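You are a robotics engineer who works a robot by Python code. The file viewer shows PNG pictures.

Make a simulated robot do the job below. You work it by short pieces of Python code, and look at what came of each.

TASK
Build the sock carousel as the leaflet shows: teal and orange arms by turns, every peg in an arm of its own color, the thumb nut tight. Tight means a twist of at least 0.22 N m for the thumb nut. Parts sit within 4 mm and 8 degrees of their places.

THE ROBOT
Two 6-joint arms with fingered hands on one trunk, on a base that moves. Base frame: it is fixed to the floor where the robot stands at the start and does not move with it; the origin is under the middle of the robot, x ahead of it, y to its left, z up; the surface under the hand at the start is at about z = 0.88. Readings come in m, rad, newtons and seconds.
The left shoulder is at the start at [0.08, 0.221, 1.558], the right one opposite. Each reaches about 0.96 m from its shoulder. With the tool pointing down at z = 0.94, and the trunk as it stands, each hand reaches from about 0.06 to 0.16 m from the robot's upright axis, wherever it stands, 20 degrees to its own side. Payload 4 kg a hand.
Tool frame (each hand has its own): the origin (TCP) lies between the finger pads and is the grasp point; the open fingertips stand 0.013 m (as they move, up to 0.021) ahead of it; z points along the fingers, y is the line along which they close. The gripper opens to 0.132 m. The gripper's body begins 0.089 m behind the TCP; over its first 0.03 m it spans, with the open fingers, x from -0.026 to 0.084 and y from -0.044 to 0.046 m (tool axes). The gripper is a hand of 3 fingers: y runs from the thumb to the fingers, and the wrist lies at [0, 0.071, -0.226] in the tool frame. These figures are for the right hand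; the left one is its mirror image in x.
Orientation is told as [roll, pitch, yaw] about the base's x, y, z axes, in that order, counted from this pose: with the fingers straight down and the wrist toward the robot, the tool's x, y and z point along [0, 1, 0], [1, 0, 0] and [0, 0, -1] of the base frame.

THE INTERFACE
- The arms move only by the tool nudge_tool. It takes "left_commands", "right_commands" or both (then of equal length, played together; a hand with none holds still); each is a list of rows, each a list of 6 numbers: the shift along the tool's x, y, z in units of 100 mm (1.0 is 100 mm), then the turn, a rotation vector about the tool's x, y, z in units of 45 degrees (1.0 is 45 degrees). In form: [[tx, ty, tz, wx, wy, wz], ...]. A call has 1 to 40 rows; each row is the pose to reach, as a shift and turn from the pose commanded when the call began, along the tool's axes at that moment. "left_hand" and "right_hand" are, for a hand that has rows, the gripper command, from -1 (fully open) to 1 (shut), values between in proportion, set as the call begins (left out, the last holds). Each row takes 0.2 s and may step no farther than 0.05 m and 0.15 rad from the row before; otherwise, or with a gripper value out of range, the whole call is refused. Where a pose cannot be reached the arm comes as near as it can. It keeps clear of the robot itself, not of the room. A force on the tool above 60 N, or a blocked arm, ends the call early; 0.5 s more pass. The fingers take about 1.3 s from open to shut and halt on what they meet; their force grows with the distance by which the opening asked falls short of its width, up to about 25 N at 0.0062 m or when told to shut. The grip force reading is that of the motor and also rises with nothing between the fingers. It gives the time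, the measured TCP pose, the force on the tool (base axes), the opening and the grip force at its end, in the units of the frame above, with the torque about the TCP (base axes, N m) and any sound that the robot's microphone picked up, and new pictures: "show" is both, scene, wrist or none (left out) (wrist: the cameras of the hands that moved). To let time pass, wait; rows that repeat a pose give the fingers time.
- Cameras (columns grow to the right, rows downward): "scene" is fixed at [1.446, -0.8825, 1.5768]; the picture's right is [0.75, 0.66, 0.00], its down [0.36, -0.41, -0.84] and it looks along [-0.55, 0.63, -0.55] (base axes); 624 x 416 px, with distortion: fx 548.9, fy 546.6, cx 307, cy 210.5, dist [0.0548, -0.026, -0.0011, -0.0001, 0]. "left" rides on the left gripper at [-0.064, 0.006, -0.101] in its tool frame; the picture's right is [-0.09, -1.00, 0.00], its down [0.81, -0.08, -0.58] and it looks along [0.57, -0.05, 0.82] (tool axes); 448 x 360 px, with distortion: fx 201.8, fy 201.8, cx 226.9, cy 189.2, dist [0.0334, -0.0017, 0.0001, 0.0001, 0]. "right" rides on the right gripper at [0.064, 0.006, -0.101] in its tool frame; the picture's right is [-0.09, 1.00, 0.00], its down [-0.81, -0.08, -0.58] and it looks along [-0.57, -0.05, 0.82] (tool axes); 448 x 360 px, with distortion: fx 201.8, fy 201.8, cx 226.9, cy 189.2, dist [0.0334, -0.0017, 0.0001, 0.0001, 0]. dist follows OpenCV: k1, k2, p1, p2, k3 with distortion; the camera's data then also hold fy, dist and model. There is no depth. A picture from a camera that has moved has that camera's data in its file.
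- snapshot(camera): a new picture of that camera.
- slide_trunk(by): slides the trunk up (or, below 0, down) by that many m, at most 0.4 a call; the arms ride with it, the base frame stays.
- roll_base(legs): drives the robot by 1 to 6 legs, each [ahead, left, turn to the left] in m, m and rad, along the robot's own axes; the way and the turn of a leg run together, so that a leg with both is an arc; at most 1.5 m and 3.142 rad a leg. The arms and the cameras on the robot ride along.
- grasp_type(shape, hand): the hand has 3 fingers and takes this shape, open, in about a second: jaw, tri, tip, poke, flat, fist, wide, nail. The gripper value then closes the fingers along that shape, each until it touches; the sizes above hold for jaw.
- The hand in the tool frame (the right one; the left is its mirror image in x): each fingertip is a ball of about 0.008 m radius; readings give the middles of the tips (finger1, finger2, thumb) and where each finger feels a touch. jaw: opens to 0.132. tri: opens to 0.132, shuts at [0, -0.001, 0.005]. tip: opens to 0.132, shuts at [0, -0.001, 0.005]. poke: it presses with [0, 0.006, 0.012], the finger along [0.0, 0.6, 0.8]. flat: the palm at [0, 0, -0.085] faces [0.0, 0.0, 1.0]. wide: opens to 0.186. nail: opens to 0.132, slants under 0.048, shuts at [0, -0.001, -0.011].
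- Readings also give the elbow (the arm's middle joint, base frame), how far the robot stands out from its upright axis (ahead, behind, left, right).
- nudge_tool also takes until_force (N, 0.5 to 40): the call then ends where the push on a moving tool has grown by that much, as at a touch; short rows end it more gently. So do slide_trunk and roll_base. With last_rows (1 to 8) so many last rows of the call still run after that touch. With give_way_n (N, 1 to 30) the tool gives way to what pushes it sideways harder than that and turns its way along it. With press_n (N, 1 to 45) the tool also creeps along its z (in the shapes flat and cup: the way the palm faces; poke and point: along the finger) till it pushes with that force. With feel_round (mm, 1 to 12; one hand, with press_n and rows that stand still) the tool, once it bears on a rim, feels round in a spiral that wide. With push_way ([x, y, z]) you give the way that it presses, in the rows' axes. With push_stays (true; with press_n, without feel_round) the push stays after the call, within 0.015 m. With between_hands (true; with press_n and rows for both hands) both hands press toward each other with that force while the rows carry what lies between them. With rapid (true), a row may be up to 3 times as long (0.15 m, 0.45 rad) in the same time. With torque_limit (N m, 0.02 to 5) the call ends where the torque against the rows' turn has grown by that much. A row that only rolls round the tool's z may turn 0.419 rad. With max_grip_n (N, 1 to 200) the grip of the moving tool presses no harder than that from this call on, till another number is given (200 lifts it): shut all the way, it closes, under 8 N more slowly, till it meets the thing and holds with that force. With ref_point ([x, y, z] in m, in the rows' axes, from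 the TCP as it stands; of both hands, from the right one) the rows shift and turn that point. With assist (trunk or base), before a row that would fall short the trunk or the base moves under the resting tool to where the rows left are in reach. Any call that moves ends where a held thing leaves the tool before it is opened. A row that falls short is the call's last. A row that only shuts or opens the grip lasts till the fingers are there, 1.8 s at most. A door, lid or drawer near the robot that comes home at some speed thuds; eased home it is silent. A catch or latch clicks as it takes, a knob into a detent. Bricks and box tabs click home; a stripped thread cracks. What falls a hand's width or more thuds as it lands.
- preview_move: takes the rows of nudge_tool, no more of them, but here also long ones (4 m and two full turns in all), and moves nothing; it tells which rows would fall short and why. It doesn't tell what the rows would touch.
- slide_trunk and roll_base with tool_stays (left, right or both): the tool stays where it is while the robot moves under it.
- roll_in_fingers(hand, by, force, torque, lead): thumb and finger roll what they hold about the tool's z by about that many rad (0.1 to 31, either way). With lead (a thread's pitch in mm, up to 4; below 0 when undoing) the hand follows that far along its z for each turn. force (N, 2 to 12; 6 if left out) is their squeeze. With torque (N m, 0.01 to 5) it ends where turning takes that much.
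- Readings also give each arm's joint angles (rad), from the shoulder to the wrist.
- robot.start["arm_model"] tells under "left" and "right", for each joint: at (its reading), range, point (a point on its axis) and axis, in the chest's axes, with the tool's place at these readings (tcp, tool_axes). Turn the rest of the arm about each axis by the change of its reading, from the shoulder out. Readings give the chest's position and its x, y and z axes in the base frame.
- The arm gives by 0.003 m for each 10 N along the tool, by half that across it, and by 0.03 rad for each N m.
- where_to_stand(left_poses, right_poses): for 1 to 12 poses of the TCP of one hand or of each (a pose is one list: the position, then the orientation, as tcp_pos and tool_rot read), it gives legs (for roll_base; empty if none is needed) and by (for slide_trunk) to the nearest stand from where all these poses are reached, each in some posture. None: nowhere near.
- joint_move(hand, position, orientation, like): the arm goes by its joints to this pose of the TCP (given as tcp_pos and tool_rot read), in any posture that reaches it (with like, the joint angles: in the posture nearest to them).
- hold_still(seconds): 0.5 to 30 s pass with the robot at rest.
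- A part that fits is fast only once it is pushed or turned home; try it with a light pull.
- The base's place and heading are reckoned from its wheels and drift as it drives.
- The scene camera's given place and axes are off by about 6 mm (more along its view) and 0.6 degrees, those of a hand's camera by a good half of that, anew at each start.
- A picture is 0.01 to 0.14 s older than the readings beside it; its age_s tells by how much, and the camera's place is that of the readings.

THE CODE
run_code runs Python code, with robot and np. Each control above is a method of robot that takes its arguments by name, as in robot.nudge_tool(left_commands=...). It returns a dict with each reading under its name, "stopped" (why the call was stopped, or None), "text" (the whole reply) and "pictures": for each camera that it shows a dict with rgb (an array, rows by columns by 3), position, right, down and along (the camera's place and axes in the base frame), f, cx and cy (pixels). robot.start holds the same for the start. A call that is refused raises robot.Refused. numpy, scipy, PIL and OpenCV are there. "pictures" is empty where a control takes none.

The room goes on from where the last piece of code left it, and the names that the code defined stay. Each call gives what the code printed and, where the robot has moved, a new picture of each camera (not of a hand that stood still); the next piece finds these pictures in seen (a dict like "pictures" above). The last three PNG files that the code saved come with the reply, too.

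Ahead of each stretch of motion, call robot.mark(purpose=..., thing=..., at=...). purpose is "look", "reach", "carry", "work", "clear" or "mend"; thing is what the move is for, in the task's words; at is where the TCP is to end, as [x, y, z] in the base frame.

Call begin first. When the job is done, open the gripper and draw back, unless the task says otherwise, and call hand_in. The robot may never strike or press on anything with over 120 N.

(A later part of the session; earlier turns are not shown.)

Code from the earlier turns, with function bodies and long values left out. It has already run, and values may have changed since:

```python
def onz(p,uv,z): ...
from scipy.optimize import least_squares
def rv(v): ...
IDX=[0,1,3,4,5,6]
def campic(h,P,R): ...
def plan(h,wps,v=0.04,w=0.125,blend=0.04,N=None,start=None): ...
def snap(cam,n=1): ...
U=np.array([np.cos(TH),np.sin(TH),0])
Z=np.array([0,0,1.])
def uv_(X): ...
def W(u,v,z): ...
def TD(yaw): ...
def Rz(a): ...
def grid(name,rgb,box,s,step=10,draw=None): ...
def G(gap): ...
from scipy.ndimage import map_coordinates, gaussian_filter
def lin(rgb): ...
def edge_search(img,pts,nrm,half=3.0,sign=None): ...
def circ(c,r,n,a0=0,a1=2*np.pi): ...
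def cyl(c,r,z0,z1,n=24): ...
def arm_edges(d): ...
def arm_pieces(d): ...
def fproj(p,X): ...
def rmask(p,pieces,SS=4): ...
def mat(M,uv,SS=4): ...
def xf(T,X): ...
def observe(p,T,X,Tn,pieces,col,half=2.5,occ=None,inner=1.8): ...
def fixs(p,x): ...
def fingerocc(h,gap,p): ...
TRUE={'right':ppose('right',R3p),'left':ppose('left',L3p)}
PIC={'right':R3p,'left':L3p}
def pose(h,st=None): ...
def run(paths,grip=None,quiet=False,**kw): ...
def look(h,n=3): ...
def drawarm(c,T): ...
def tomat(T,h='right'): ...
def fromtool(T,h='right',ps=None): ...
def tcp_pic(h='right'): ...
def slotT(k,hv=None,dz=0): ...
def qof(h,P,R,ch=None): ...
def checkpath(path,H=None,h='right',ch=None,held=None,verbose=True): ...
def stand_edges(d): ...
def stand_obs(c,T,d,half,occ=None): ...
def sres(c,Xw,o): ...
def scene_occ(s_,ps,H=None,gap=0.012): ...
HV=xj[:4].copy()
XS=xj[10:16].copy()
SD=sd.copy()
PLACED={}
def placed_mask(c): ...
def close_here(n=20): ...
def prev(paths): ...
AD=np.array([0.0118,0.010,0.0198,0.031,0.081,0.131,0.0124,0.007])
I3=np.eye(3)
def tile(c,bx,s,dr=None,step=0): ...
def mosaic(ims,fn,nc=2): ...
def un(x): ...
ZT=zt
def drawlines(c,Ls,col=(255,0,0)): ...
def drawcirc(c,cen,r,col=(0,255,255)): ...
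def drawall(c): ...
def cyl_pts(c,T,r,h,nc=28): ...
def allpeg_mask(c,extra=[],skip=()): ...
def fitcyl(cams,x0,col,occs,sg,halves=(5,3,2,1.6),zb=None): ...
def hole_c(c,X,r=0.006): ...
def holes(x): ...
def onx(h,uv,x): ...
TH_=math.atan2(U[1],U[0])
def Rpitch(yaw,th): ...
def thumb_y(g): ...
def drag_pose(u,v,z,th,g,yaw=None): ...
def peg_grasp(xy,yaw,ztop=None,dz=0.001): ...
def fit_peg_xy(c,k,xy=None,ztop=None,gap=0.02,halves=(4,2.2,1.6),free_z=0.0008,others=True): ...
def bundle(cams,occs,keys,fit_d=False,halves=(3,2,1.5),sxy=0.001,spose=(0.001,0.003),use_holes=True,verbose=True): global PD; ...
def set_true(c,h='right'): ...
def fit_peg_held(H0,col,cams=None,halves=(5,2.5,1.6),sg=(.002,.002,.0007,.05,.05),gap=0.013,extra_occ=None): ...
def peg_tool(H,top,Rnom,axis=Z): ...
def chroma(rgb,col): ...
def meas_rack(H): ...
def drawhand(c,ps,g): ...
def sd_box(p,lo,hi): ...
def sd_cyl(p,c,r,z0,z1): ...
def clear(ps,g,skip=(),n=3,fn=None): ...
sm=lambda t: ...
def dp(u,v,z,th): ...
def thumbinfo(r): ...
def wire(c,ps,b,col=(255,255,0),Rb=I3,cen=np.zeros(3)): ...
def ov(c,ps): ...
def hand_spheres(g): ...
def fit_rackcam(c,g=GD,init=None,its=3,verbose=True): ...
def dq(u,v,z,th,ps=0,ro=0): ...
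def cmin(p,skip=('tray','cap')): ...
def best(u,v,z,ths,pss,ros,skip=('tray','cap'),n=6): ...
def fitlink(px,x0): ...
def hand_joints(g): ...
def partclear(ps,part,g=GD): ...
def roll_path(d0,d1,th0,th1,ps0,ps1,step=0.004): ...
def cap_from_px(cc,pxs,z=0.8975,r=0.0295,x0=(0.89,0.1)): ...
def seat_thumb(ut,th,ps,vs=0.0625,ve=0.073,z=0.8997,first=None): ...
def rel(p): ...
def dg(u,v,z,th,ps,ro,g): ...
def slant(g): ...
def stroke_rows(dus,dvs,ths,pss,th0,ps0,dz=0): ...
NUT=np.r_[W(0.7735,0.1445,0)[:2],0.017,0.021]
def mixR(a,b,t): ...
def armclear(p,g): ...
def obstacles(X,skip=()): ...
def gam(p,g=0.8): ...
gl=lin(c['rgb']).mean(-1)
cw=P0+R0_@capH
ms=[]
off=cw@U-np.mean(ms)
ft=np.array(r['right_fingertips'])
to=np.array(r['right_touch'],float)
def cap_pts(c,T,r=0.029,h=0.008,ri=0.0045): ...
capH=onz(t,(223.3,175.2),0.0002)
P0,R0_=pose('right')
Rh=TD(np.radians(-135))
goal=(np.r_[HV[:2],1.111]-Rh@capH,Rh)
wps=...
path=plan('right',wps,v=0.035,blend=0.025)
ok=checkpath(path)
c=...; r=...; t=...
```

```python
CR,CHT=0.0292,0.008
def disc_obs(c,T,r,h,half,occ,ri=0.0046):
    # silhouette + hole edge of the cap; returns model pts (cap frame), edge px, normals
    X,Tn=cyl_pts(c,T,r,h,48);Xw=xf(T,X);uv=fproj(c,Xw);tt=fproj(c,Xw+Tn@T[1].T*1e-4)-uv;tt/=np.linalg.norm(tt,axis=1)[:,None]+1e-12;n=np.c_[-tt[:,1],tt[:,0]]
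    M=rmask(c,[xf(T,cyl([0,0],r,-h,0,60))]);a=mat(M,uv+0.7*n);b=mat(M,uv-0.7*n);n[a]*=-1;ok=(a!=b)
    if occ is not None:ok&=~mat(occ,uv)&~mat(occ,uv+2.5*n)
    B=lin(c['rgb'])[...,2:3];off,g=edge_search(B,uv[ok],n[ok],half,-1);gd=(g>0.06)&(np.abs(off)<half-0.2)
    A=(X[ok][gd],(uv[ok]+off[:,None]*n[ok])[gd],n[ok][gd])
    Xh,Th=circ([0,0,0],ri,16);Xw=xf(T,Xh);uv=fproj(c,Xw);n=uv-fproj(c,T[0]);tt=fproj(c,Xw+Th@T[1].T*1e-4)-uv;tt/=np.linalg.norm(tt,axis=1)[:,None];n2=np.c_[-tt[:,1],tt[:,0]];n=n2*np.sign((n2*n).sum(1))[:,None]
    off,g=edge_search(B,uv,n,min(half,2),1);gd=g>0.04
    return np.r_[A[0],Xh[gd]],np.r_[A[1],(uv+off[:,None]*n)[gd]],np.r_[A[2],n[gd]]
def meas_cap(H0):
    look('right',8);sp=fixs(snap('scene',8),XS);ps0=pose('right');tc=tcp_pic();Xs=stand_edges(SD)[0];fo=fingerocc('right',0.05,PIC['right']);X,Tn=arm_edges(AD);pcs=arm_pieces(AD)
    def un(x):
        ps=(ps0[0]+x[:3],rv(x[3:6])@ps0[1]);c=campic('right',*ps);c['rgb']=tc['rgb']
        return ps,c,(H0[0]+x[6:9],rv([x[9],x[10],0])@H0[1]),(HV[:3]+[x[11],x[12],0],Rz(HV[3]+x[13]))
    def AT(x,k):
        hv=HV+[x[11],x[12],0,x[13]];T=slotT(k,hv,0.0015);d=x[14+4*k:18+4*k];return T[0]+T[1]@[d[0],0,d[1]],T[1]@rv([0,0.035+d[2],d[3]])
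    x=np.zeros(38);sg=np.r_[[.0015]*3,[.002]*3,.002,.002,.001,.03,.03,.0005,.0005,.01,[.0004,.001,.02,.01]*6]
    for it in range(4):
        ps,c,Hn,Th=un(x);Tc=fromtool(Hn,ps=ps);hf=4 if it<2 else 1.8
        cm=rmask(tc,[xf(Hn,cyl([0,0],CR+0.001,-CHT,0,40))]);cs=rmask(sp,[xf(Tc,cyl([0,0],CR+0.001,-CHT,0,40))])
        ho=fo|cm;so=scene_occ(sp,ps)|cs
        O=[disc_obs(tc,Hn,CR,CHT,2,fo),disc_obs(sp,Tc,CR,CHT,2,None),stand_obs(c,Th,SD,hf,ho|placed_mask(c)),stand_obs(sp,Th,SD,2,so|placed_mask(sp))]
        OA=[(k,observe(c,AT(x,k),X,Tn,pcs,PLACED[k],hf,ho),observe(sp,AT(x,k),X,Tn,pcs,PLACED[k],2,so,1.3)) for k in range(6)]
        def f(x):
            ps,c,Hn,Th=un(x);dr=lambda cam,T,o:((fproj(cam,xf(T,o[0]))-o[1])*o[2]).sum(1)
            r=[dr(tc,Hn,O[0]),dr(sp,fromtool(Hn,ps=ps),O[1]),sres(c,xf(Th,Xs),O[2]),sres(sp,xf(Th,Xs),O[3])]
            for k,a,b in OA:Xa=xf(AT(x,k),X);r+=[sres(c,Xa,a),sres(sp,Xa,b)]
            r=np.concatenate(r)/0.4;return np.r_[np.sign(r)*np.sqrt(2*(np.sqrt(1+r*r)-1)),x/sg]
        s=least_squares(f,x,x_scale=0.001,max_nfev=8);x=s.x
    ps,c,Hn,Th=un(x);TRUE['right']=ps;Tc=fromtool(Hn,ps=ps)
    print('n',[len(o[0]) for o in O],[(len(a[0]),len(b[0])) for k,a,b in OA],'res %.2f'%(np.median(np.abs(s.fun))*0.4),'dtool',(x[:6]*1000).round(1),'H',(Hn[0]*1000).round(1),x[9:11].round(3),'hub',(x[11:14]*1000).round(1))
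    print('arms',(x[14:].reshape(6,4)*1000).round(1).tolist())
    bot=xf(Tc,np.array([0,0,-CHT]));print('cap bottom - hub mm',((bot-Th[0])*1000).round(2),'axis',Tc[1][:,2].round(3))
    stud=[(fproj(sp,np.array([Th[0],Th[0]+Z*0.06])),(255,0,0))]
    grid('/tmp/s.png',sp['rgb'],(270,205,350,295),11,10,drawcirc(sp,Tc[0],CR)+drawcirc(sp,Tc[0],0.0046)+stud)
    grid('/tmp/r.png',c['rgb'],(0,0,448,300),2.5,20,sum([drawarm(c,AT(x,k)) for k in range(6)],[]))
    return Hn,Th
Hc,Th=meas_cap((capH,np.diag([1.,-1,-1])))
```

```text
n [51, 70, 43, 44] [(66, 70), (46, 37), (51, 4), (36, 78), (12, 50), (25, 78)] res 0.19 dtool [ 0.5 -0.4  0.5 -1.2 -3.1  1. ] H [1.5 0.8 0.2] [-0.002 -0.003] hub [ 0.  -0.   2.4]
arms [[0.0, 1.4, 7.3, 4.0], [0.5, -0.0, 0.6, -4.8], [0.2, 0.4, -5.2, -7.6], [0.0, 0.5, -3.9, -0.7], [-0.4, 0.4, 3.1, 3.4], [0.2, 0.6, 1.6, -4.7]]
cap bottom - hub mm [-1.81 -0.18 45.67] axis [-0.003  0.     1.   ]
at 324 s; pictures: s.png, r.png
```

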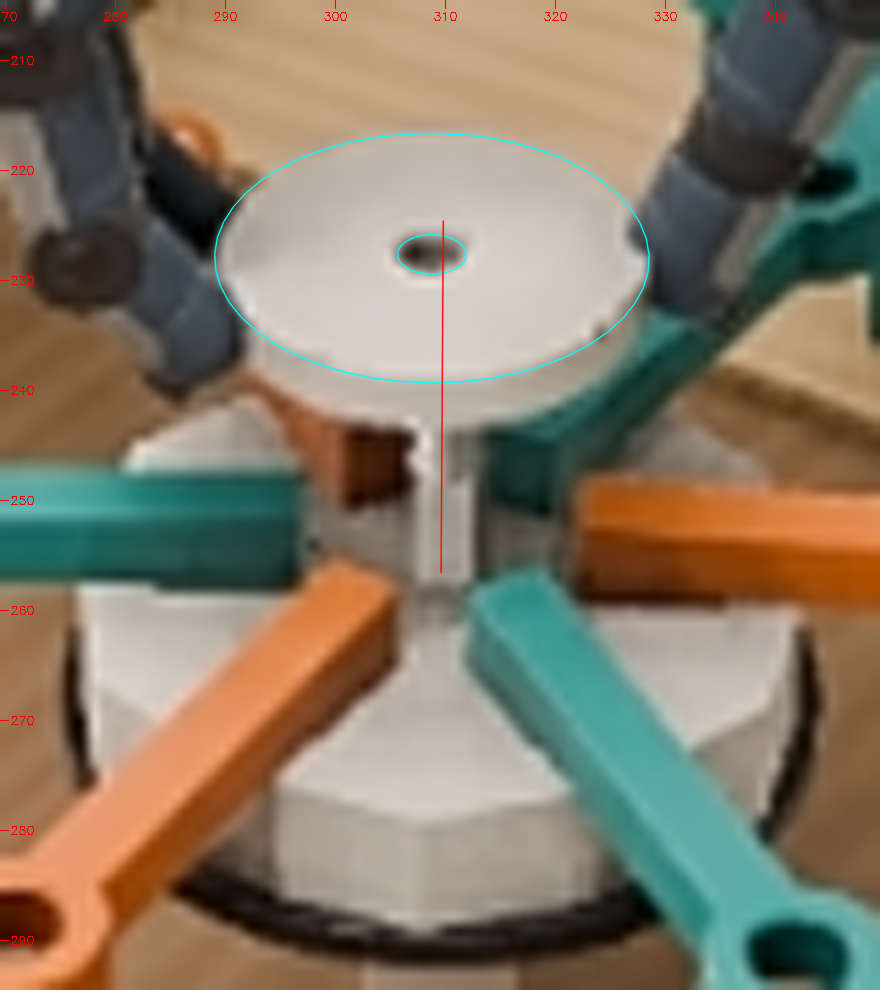

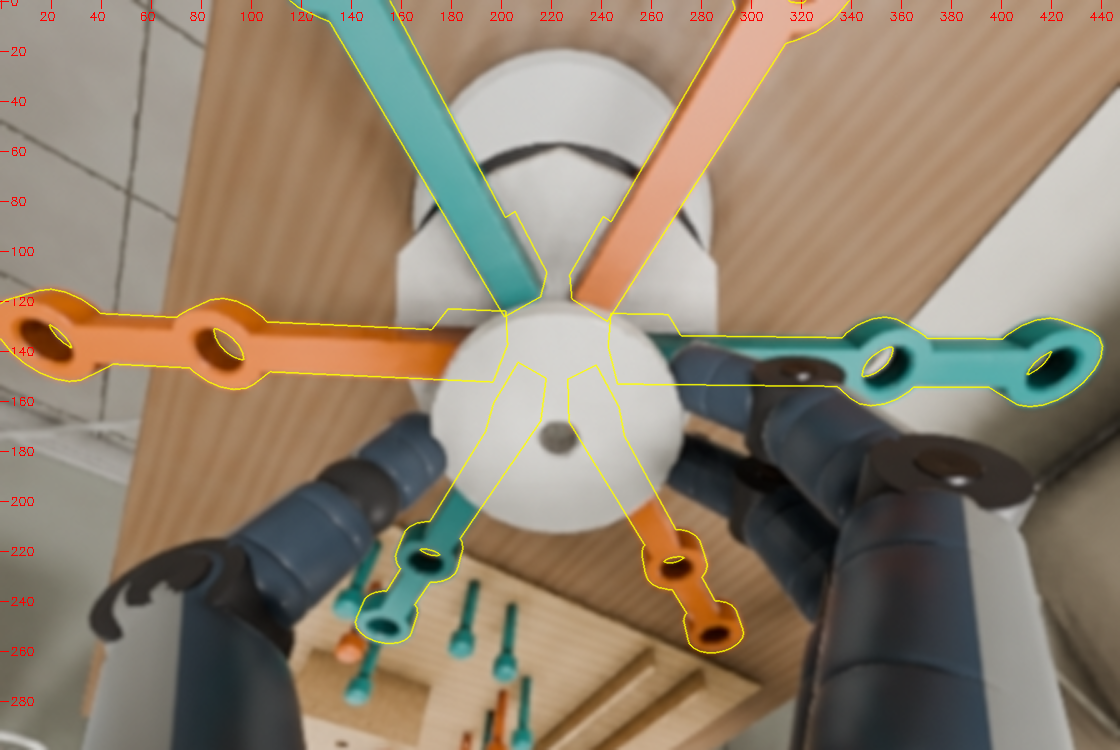

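```python
def cap_goal(zb):
    P,R=pose('right');bot=xf(fromtool(Hc),np.array([0,0,-CHT]));return P+np.r_[Th[0][:2],zb]-bot,R
g1=cap_goal(1.0945)
r=run({'right':[(g1[0]+Z*0.005,g1[1]),(g1[0]+Z*0.002,g1[1]),g1]})
Hc,Th=meas_cap(Hc)
```

```text
t 324.8 stopped: None
  right [ 1.0119 -0.3816  1.1025] err mm [ 1.1  0.9 -0.2] rot [0.002 0.004 0.001] F [0.1, -0.1, -1.3] M [0.04, 0.01, 0.01] gap 0.0501 gf 8.3 q [ 1.49  0.63  1.27  0.61 -1.54  2.14] zc 1.5347
  {'right_touch': [[0.0111, 0.0277, 0.005], [-0.009, 0.026, 0.0056], [0.0015, -0.027, 0.0042]], "right joints allow a turn about the tool's z of": [0.873, -1.047]}
n [53, 66, 42, 42] [(62, 71), (58, 26), (62, 8), (20, 77), (9, 51), (23, 78)] res 0.21 dtool [-0.2 -0.3  0.1 -2.  -2.4 -0.1] H [1.5 0.8 0.1] [0.004 0.005] hub [-0.  -0.1  1.8]
arms [[0.1, 1.6, 9.5, 5.4], [0.7, 0.2, 4.1, -2.9], [0.1, -0.1, -13.0, -9.6], [-0.0, 0.6, -0.8, -0.5], [-0.3, 0.2, 3.5, 2.9], [0.3, 0.6, 0.9, -4.0]]
cap bottom - hub mm [ 0.92  0.69 37.44] axis [-0.008  0.001  1.   ]
at 325 s; pictures: scene, right, s.png, r.png
```

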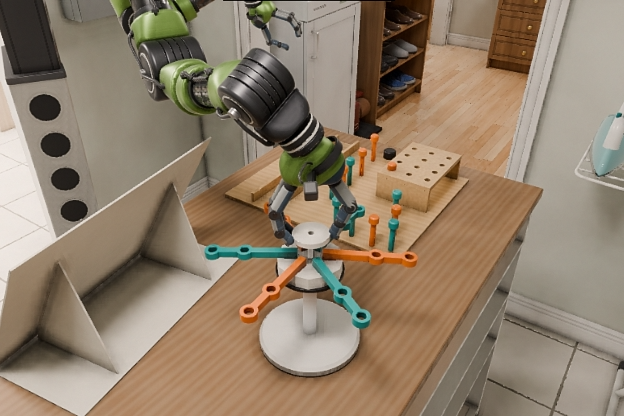

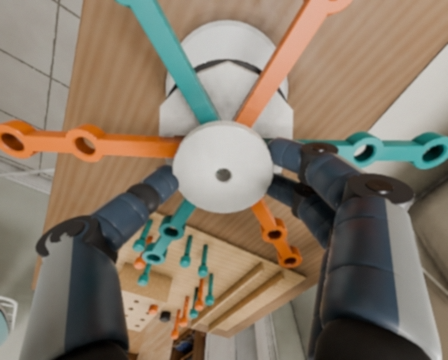

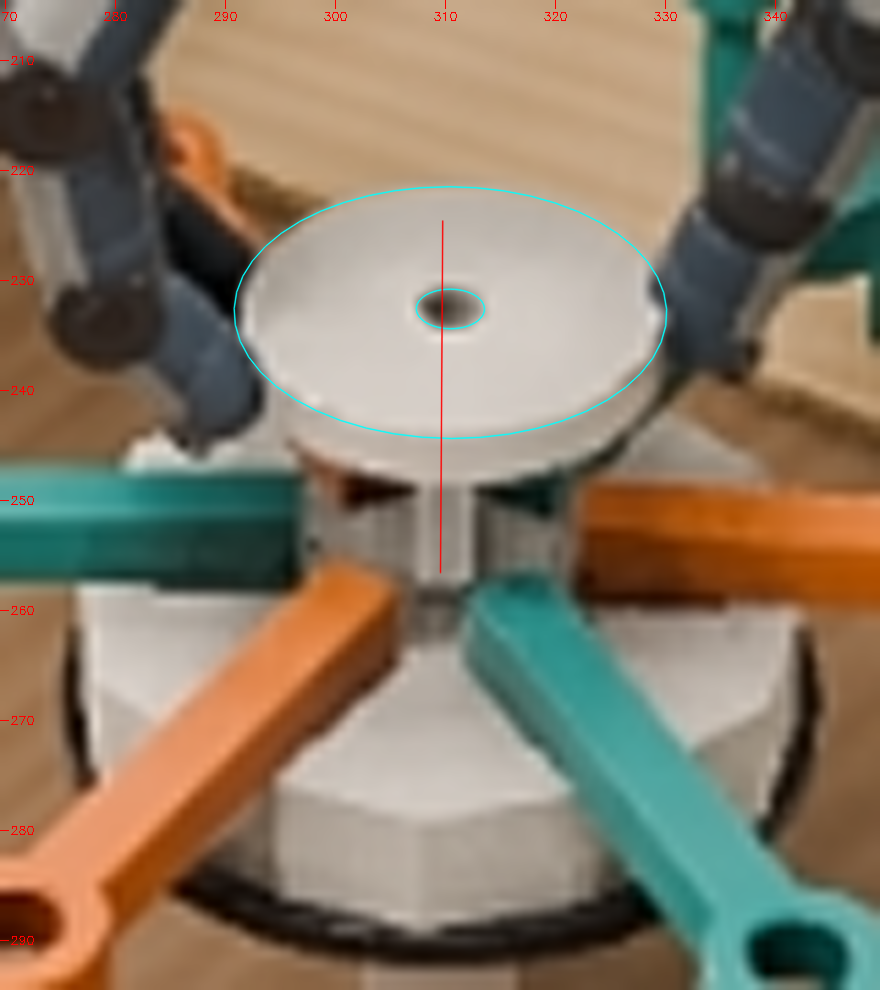

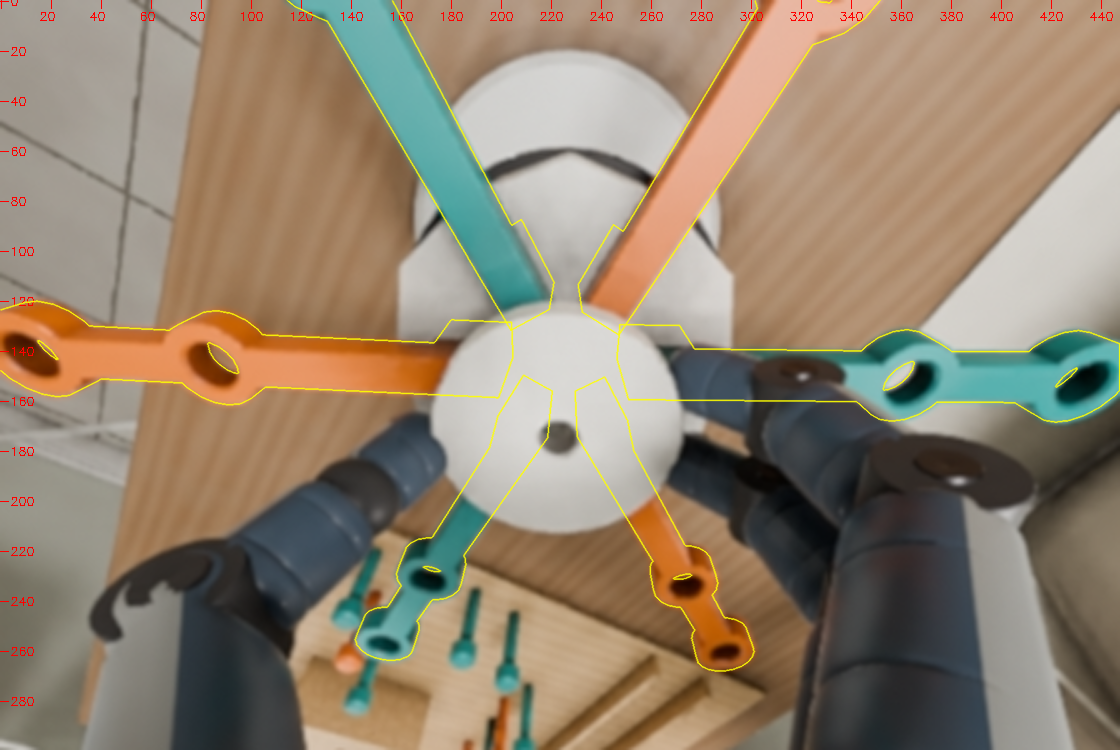

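```python
g1=cap_goal(1.0935)
path=[(g1[0]-Z*d,g1[1]) for d in (0,0.002,0.004,0.006,0.008,0.011,0.014,0.016,0.017)]
r=run({'right':path},until_force=2.5)
Hc,Th=meas_cap(Hc)
```

```text
t 327.0 stopped: None
  right [ 1.0119 -0.3838  1.0834] err mm [ 1.1 -1.2 -1.2] rot [ 0.001  0.    -0.   ] F [0.0, 0.8, -0.3] M [0.04, 0.0, 0.0] gap 0.0501 gf 7.8 q [ 1.5   0.62  1.24  0.62 -1.5   2.11] zc 1.5347
  {'right_touch': [[0.0107, 0.0281, 0.0047], [-0.0088, 0.0271, 0.0055], [0.0008, -0.0274, 0.0045]], "right joints allow a turn about the tool's z of": [0.873, -1.047]}
n [49, 71, 43, 38] [(48, 59), (53, 20), (56, 6), (7, 66), (10, 46), (18, 71)] res 0.21 dtool [-0.7  1.   0.3 -0.8 -0.9 -0.1] H [ 1.6  0.8 -0.1] [-0.003 -0.   ] hub [ 0.1 -0.2  1.1]
arms [[0.0, 1.7, 10.6, 6.1], [0.4, -0.1, -4.7, -2.7], [0.4, 1.5, 10.0, -5.8], [-0.3, 0.4, -4.2, 0.9], [-0.1, -0.2, -2.3, 3.8], [0.0, -0.0, -1.7, -0.8]]
cap bottom - hub mm [ 0.43 -0.22 18.88] axis [-0.006  0.003  1.   ]
at 327 s; pictures: scene, right, s.png, r.png
```

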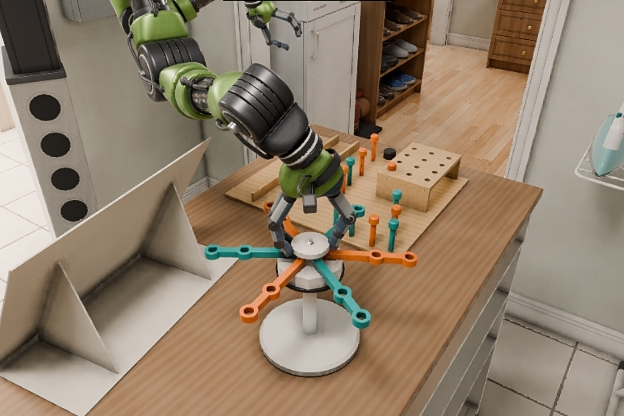

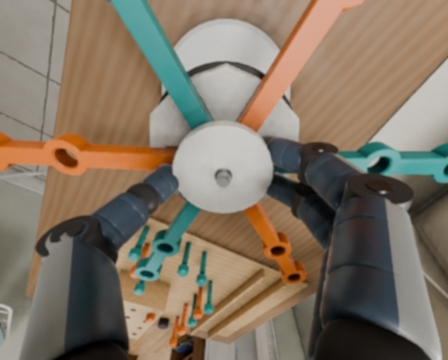

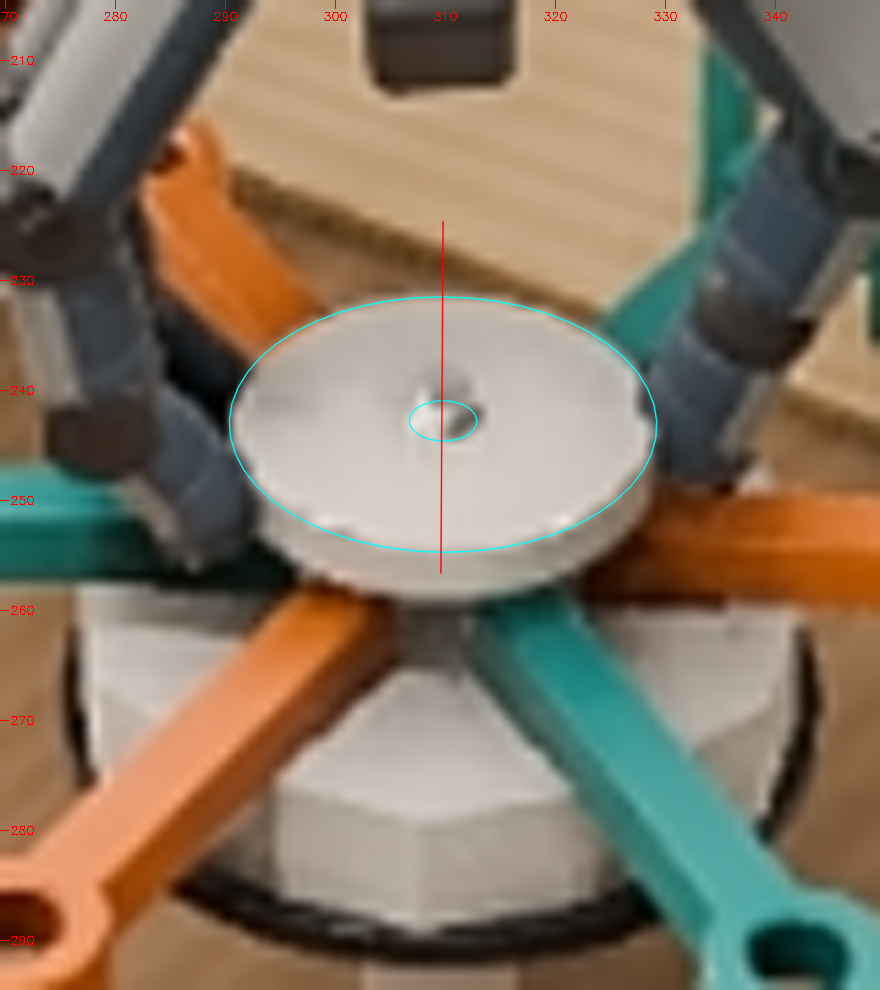

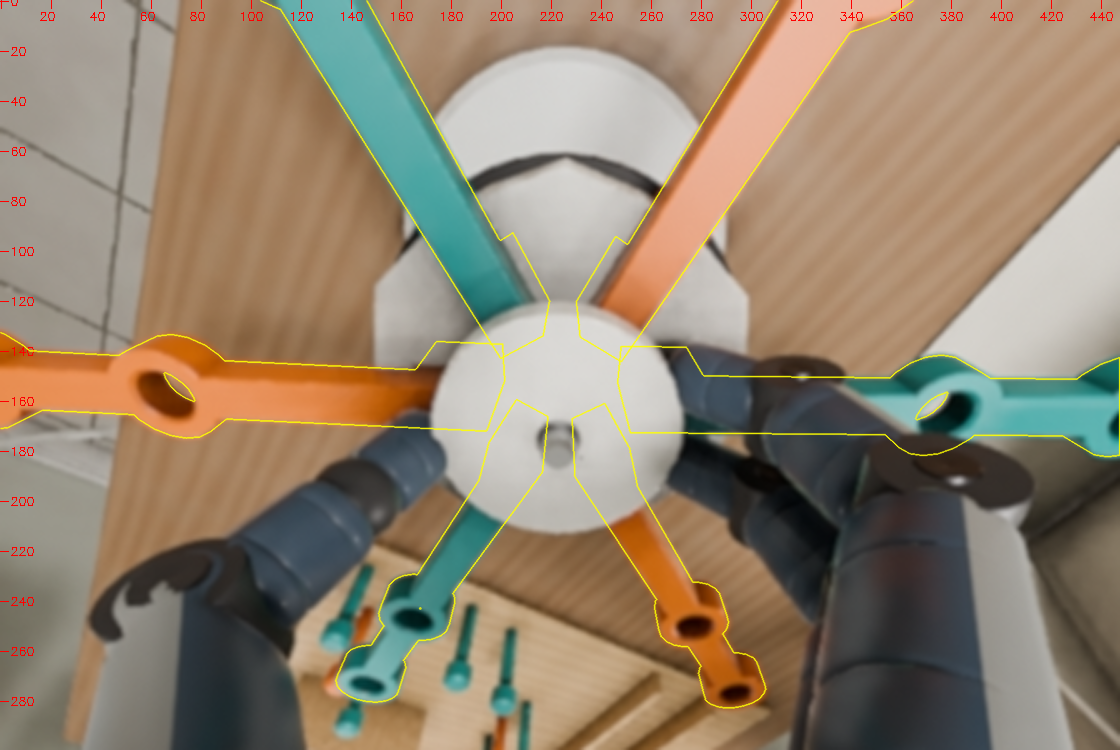

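```python
robot.mark(purpose='clear',thing='cap',at=[float(x) for x in pose('right')[0]+Z*0.04])
r=run({'right':[pose('right')]*2},grip={'right':G(0.064)})
CAP=None
sc=fixs(snap('scene',8),XS);c=look('right',6)
mosaic([tile(sc,(270,215,350,285),8),tile(sc,(365,130,410,170),14,drawcirc(sc,[*NUT[:2],0.889],0.017)+drawcirc(sc,[*NUT[:2],0.91],0.0145))],'/tmp/s.png',2)
for ps in range(-190,-10,10):
    R=TD(TH_+np.radians(ps));P=np.r_[NUT[:2],0.907];q,D=qof('right',P,R)
    print(ps,clear((P,R),0.044,skip=('tray','nut'),n=2),clear((P,R),0.03,skip=('tray','nut'),n=1),None if q is None else q[IDX].round(2),round(D,3))
```

```text
t 328.3 stopped: None
  right [ 1.0118 -0.3838  1.0834] err mm [ 0.6 -1.  -0.3] rot [0.001 0.001 0.   ] F [0.0, 0.8, 0.0] M [0.01, 0.03, 0.01] gap 0.0636 gf 0.0 q [ 1.5   0.62  1.24  0.62 -1.5   2.11] zc 1.5347
  {'left_mean force': [0.08, 0.0, 0.05], 'right_mean force': [0.4, 0.02, -0.12], "right joints allow a turn about the tool's z of": [0.873, -1.047]}
-190 [(-2.8, 'plate', 'thumb0'), (-2.4, 'wall', 'thumb0')] [(0.6, 'plate', 'thumb0')] [ 0.12  0.59  0.76 -0.7  -1.11 -1.79] 0.694
-180 [(-2.5, 'plate', 'thumb0'), (-2.0, 'wall', 'thumb0')] [(0.7, 'plate', 'thumb0')] [ 0.13  0.54  0.84 -0.64 -1.02 -1.98] 0.685
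-170 [(1.8, 'o3', 'f10'), (4.7, 'plate', 'thumb0')] [(1.1, 'o3', 'f10')] [ 0.15  0.51  0.91 -0.56 -0.93 -2.18] 0.678
-160 [(-5.5, 'o3', 'f10'), (13.7, 'plate', 'thumb0')] [(-6.0, 'o3', 'f10')] [ 0.17  0.48  0.95 -0.45 -0.86 -2.41] 0.672
-150 [(-13.5, 'o3', 'f10'), (23.0, 'plate', 'thumb0')] [(-13.4, 'o3', 'f10')] [ 0.19  0.46  0.98 -0.31 -0.8  -2.66] 0.668
-140 [(-17.1, 'o3', 'f10'), (31.6, 'plate', 'thumb0')] [(-16.0, 'o3', 'f10')] [ 0.21  0.45  1.   -0.13 -0.76 -2.93] 0.666
-130 [(-14.4, 'o3', 'f10'), (36.2, 'rails', 'f21')] [(-13.6, 'o3', 'f10')] [ 0.23  0.44  1.    0.05 -0.75  3.06] 0.665
-120 [(-14.0, 'o3', 'f20'), (41.0, 'rails', 'f21')] [(-13.2, 'o3', 'f20')] [ 0.26  0.45  0.99  0.23 -0.78  2.78] 0.667
-110 [(-17.1, 'o3', 'f20'), (45.2, 'plate', 'cam')] [(-16.0, 'o3', 'f20')] [ 0.28  0.47  0.97  0.39 -0.83  2.52] 0.67
-100 [(-13.9, 'o3', 'f20'), (45.1, 'plate', 'f10')] [(-13.7, 'o3', 'f20')] [ 0.3   0.49  0.93  0.52 -0.9   2.28] 0.675
-90 [(-5.9, 'o3', 'f20'), (37.2, 'plate', 'f10')] [(-6.4, 'o3', 'f20')] [ 0.31  0.52  0.87  0.61 -0.98  2.07] 0.682
-80 [(1.4, 'o3', 'f20'), (29.2, 'plate', 'f10')] [(0.7, 'o3', 'f20')] [ 0.33  0.57  0.8   0.68 -1.07  1.88] 0.69
-70 [(8.8, 'o3', 'f20'), (21.8, 'plate', 'f10')] [(7.9, 'o3', 'f20')] [ 0.34  0.62  0.71  0.72 -1.15  1.7 ] 0.699
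-60 [(15.2, 'plate', 'f10'), (16.1, 'o3', 'f20')] [(15.0, 'o3', 'f20')] [ 0.34  0.69  0.58  0.74 -1.23  1.51] 0.709
-50 [(9.7, 'plate', 'f10'), (14.8, 'wall', 'f11')] [(11.4, 'plate', 'f10')] [ 0.34  0.8   0.37  0.74 -1.26  1.31] 0.719
-40 [(5.3, 'plate', 'f10'), (7.6, 'wall', 'f10')] [(7.4, 'plate', 'f10')] None 0.729
-30 [(2.3, 'plate', 'f10'), (3.2, 'wall', 'f10')] [(4.6, 'plate', 'f10')] None 0.739
-20 [(0.8, 'plate', 'f10'), (1.7, 'wall', 'f10')] [(3.2, 'plate', 'f10')] None 0.748
at 328 s; pictures: scene, right, s.png
```

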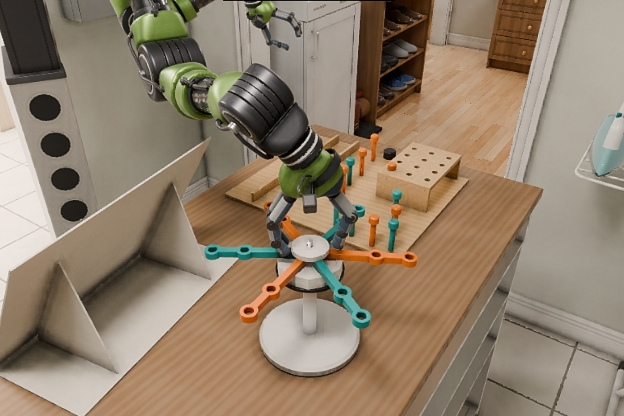

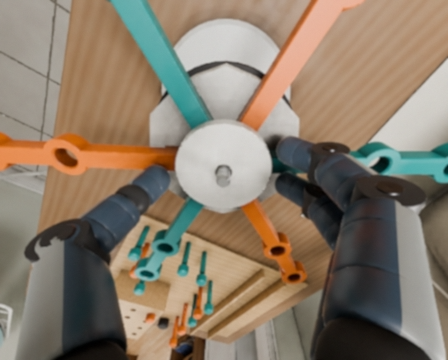

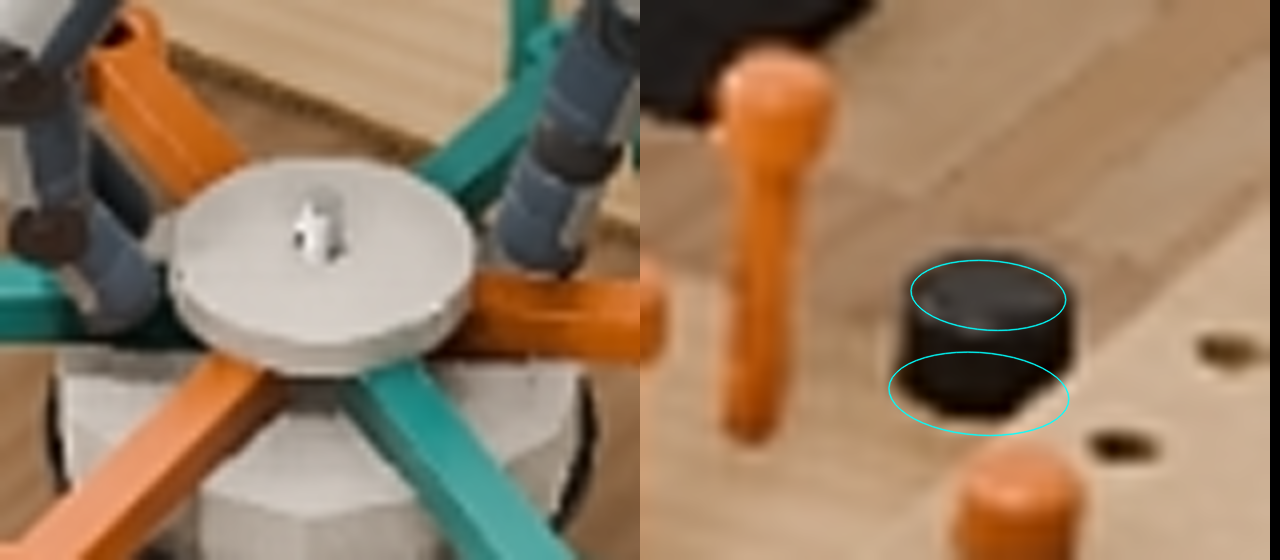

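```python
P0,R0_=pose('right');Rn=TD(TH_+np.radians(-63));hov=(np.r_[NUT[:2],0.94],Rn)
wps=[(P0+Z*0.045,R0_),(W(0.89,-0.27,1.14),mixR(R0_,Rn,0.35)),(W(0.785,0.10,1.05),mixR(R0_,Rn,0.95)),(hov[0]+Z*0.05,Rn),hov]
path=plan('right',wps,v=0.04,blend=0.03);ok=checkpath(path)
print(min(clear(p,0.05,n=1) for p in path),[round(float(armclear(p,0.064)),3) for p in path[:8]],[uv_(p[0]-P0).round(3).tolist() for p in path[:4]])
if ok and prev({'right':path}):
    robot.mark(purpose='reach',thing='thumb nut',at=[float(x) for x in np.r_[NUT[:2],0.907]])
    r=run({'right':path})
    c=look('right',10);sc=fixs(snap('scene',6),XS)
    grid('/tmp/r.png',gam(c,0.5)['rgb'],(180,110,270,190),11,10)
```

```text
rows 22 margin 0.20 D 0.687 leaf(hand) 0.172 leaf(arm) 0.124 elbowz 1.17 dq 0.16 q end [ 0.34  0.61  0.82  0.7  -1.31  1.67]
[(14.5, 'o3', 'f22')] [0.005, 0.032, 0.037, 0.038, 0.041, 0.061, 0.069, 0.086] [[-0.0, 0.0, 0.016], [-0.004, 0.013, 0.042], [-0.014, 0.05, 0.048], [-0.024, 0.088, 0.049]]
t 333.1 stopped: None
  right [0.7466 0.242  0.9454] err mm [-2.7  1.7  5.4] rot [ 0.002  0.002 -0.001] F [0.2, 0.0, 0.8] M [-0.01, 0.01, 0.01] gap 0.0636 gf 0.0 q [ 0.33  0.59  0.88  0.7  -1.33  1.7 ] zc 1.5351
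  {"right joints allow a turn about the tool's z of": [1.047, -0.524]}
at 333 s; pictures: scene, right, r.png
```

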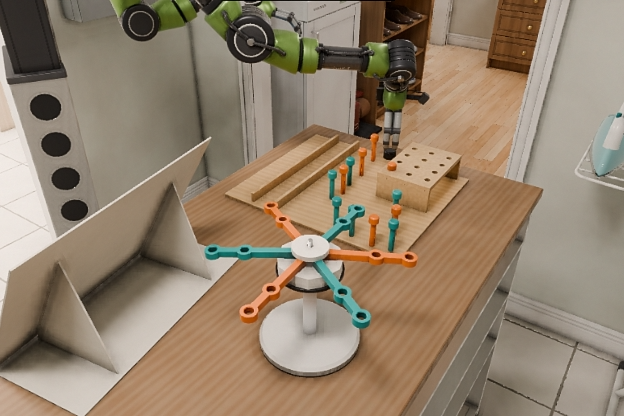

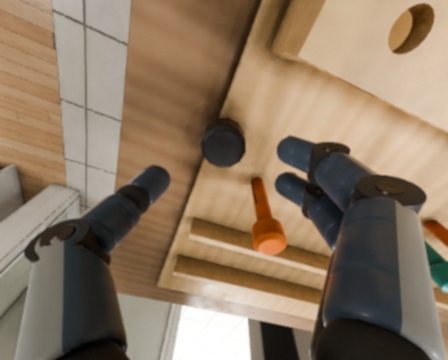

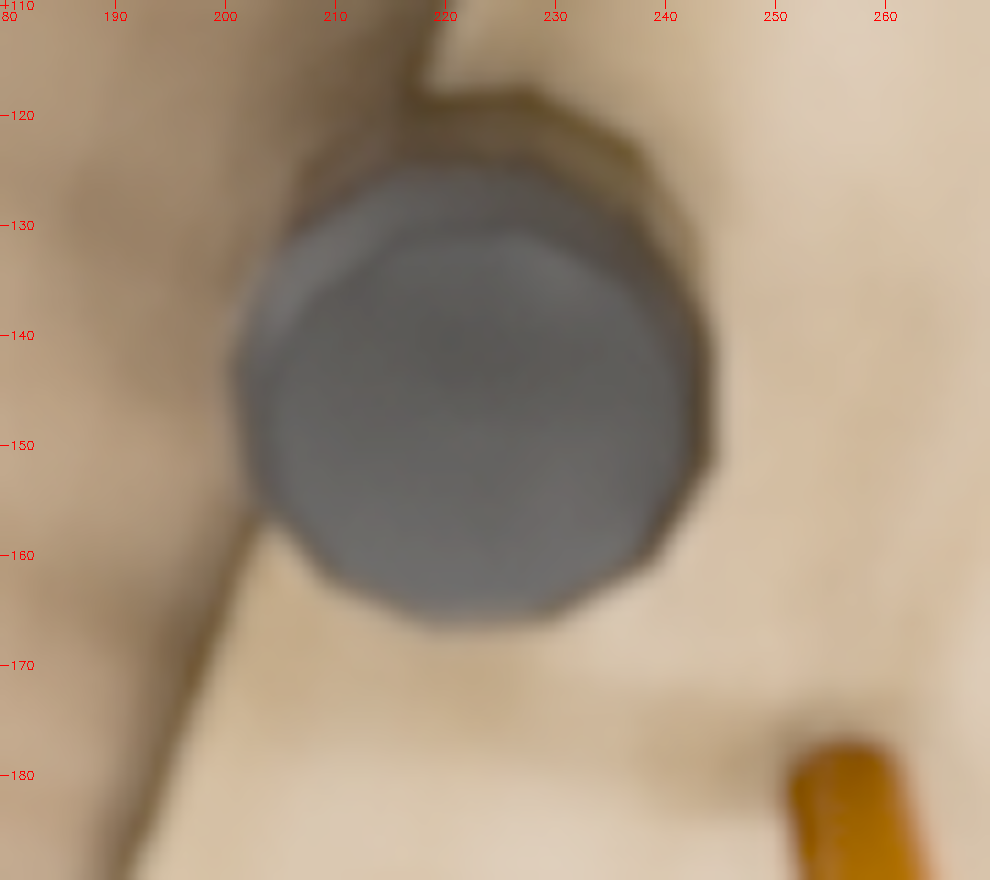

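```python
_,_,cs,dd=bundle([c],[fingerocc('right',0.064,PIC['right'])],['o3'],sxy=0.0004,spose=(0.0015,0.002),use_holes=False);cn=cs[0]
def nut_rings(d,az):
    # d=[R,Rtop,h,hc]; frame origin at top centre
    a=az+np.arange(12)*np.pi/6;ring=lambda r,z:np.c_[r*np.cos(a),r*np.sin(a),np.full(12,z)]
    return ring(d[1],0),ring(d[0],-d[3]),ring(d[0],-d[2])
obs_top=[(226.5,130.7),(236.5,135.5),(241.7,143.5),(241.5,152.5),(237,160.5),(228.5,165.5),(218,166.2),(209,162),(204.3,154),(204,145),(208.5,136.5),(216.5,131)]
obs_mid=[(227,124),(237.5,129.5),(244.2,141),(244.5,151.5),(200.4,143),(205.5,131.5),(216,124.5)]
obs_bot=[(227.5,117.8),(237.5,123),(207.5,123.5)]
def nres(x):
    T=(np.r_[x[:2],ZT+x[5]],I3);o=[]
    for ring,ob in zip(nut_rings(x[3:7],x[2]),(obs_top,obs_mid,obs_bot)):
        q=fproj(cn,xf(T,ring))
        for p in ob:e=q-p;o+=list(e[np.linalg.norm(e,axis=1).argmin()])
    return np.array(o)
best=min((least_squares(nres,np.r_[NUT[:2],a,0.0175,0.0145,0.021,0.006],x_scale=0.001) for a in np.arange(0,0.52,0.1)),key=lambda s:s.cost);x=best.x
print(x.round(4),uv_(np.r_[x[:2],0]),np.abs(best.fun).mean())
ND=x[3:7].copy();NAZ=x[2];NUT=np.r_[x[:2],x[3],x[5]]
def drawnut(c,T,d=None,az=0,col=(0,255,0)):return [(fproj(c,xf(T,np.r_[g,g[:1]])),col) for g in nut_rings(ND if d is None else d,az)]
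Tn_=(np.r_[x[:2],ZT+x[5]],I3)
mosaic([tile(gam(cn,0.5),(190,110,260,180),9,drawnut(cn,Tn_,az=NAZ)),tile(gam(sc,0.6),(372,138,408,170),18,drawnut(sc,Tn_,az=NAZ))],'/tmp/m.png',2)
```

```text
bundle res 0.17 {'o3': [0.0, 0.0]} PD [0.0103 0.0142 0.0022 0.0055 0.0728] poses [[-0.2, -0.1, 0.3, 0.5, 0.9, -0.0]] {(0, 'o3'): 49} 0
[0.7489 0.2435 0.2803 0.0163 0.0138 0.0212 0.0044] [0.7735 0.1477 0.    ] 0.40181111702678635
at 333 s; pictures: m.png
```

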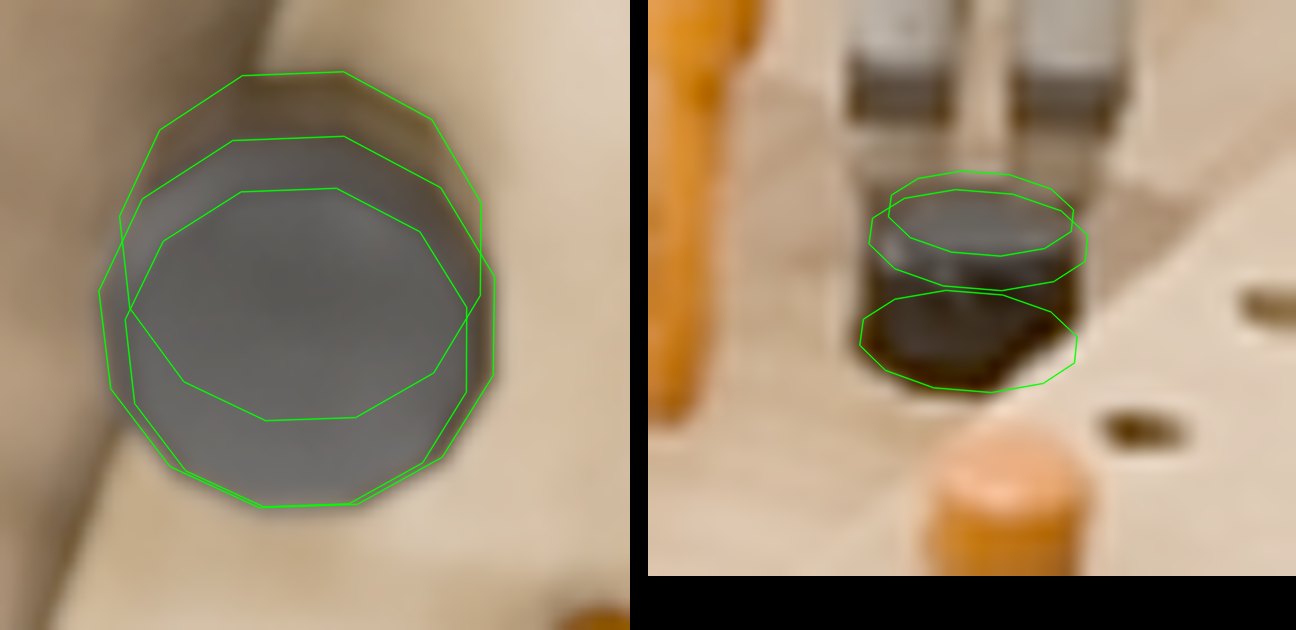

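```python
set_true(cn)
Pg=np.r_[NUT[:2],0.9065]-Rn@[0,0.0012,0];print(clear((Pg,Rn),0.046,n=4))
path=plan('right',[(Pg+Z*0.012,Rn),(Pg,Rn)],v=0.01,blend=0.005)+[(Pg,Rn)]
r=run({'right':path},grip={'right':G(0.046)},until_force=3)
c=look('right',6);t=tcp_pic()
grid('/tmp/r.png',gam(c,0.5)['rgb'],(160,120,290,220),8,10,drawnut(c,Tn_,az=NAZ));print(tomat(Tn_)[0] if 0 else pose('right')[1].T@(Tn_[0]-pose('right')[0]))
```

```text
[(3.5, 'tray', 'f1nail'), (8.1, 'nut', 'f22'), (13.4, 'o3', 'f20'), (17.5, 'plate', 'f10')]
t 335.4 stopped: None
  right [0.7489 0.2445 0.9054] err mm [ 0.7  0.  -1.1] rot [ 0.003  0.002 -0.002] F [-0.7, -0.5, -0.4] M [-0.01, -0.01, 0.02] gap 0.046 gf 0.0 q [ 0.34  0.67  0.61  0.74 -1.19  1.57] zc 1.5351
  {"right joints allow a turn about the tool's z of": [1.047, -0.175]}
[-0.0006  0.0008 -0.0069]
at 335 s; pictures: scene, right, r.png
```

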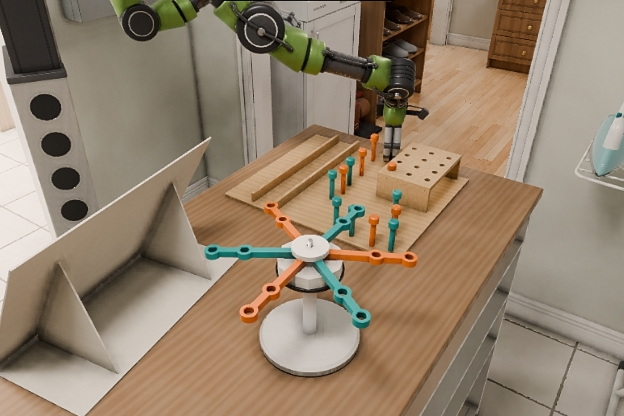

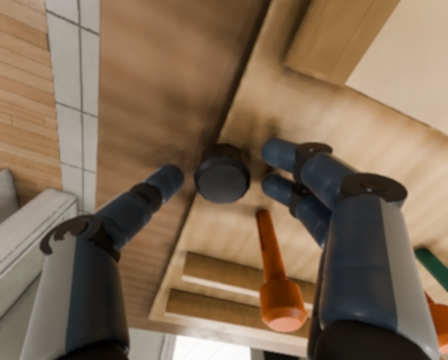

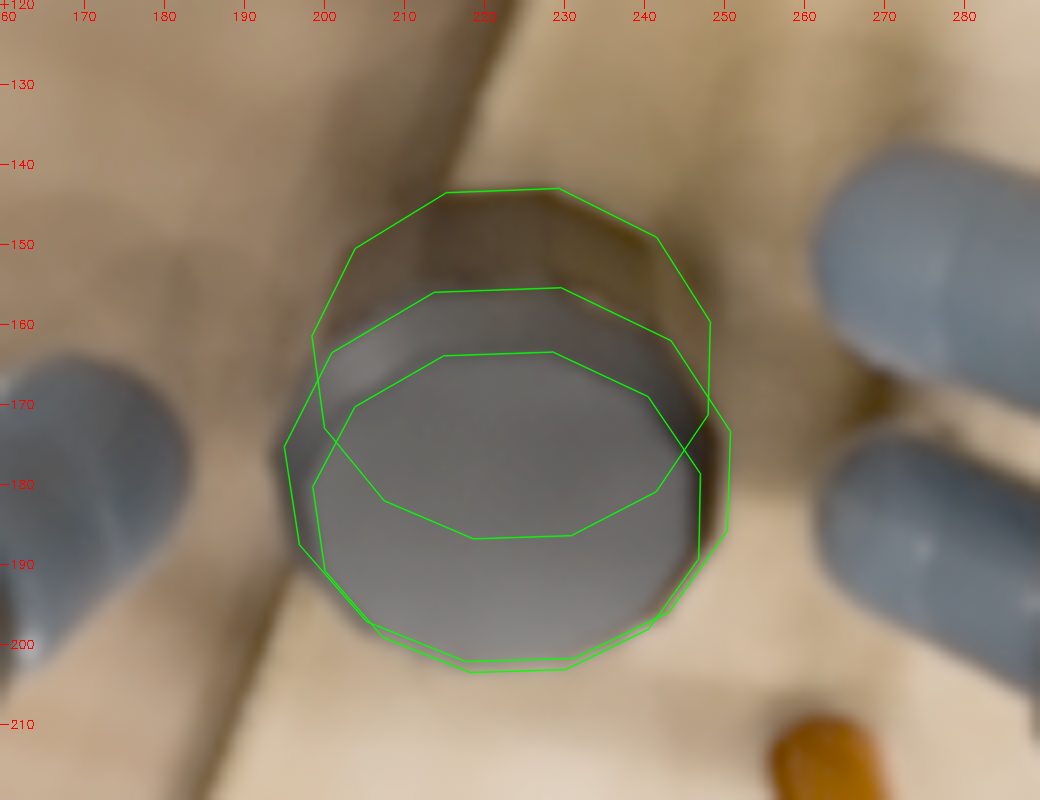

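```python
r=close_here(12)
ft=np.array(r['right_fingertips']);to=np.array([q if q is not None else [np.nan]*3 for q in r['right_touch']],float);print(ft,(to-ft)*1000)
P0,R0_=pose('right');Rh=TD(np.radians(-95));nH=np.array([0,0.0018,0.0145])
goal=(np.r_[HV[:2],1.0975]-Rh@nH,Rh)
wps=[(P0+Z*0.05,R0_),(W(0.778,0.13,1.03),mixR(R0_,Rh,0.1)),(W(0.87,-0.17,1.125),mixR(R0_,Rh,0.8)),(goal[0]+W(-0.01,0.035,0.018),Rh),goal]
path=plan('right',wps,v=0.035,blend=0.025);ok=checkpath(path);NUT0=NUT;NUT=None
print(min(clear(p,0.026,skip=('tray',),n=1) for p in path),[round(float(armclear(p,0.026)),3) for p in path[-10:]])
if ok and 0.022<r['right_finger_gap']<0.032 and not np.isnan(to).any() and prev({'right':path}):
    robot.mark(purpose='carry',thing='thumb nut',at=[float(x) for x in goal[0]-Z*0.01])
    r=run({'right':path});print(r['right_fingertips'])
    c=look('right',10);sc=fixs(snap('scene',8),XS)
    mosaic([tile(gam(c,0.6),(170,120,280,220),6,None,10),tile(gam(sc,0.6),(275,210,345,275),9,None,10)],'/tmp/m.png',2)
```

```text
t 337.0 stopped: None
  right [0.7485 0.2448 0.9062] err mm [-0.4  0.3  0.8] rot [ 0.001 -0.001  0.   ] F [-0.6, 0.2, -0.8] M [0.02, -0.02, 0.06] gap 0.0259 gf 8.3 q [ 0.34  0.67  0.61  0.74 -1.19  1.56] zc 1.5351
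  {'left_mean force': [0.04, -0.3, -0.05], 'right_mean force': [-0.09, 0.01, 0.27], 'right_touch': [[0.0095, 0.0153, 0.0047], [-0.0081, 0.0165, 0.0048], [-0.0001, -0.0146, 0.0041]], "right joints allow a turn about the tool's z of": [1.047, -0.175]}
[[ 0.0118  0.02    0.0059]
 [-0.0121  0.0211  0.0044]
 [-0.0008 -0.0212  0.0036]] [[-2.3 -4.7 -1.2]
 [ 4.  -4.6  0.4]
 [ 0.7  6.6  0.5]]
rows 25 margin 0.04 D 0.700 leaf(hand) 0.197 leaf(arm) 0.130 elbowz 1.15 dq 0.17 q end [ 1.5   0.8   0.98  0.72 -1.89  1.53]
[(13.5, 'o3', 'f22')] [0.099, 0.071, 0.05, 0.041, 0.038, 0.037, 0.035, 0.031, 0.023, 0.018]
t 342.6 stopped: None
  right [ 1.0137 -0.3834  1.1112] err mm [ 2.2 -1.  -0.8] rot [-0.005  0.003  0.005] F [-0.5, -0.4, -0.2] M [0.02, 0.03, -0.01] gap 0.026 gf 11.9 q [ 1.5   0.8   0.99  0.71 -1.89  1.53] zc 1.5344
  {'right_touch': [[0.0089, 0.0161, 0.0055], [-0.008, 0.0157, 0.0044], [-0.0006, -0.0146, 0.0039]], "right joints allow a turn about the tool's z of": [1.571, -0.175]}
[[0.0118, 0.02, 0.0059], [-0.0121, 0.0211, 0.0044], [0.0003, -0.021, 0.003]]
at 343 s; pictures: scene, right, m.png
```

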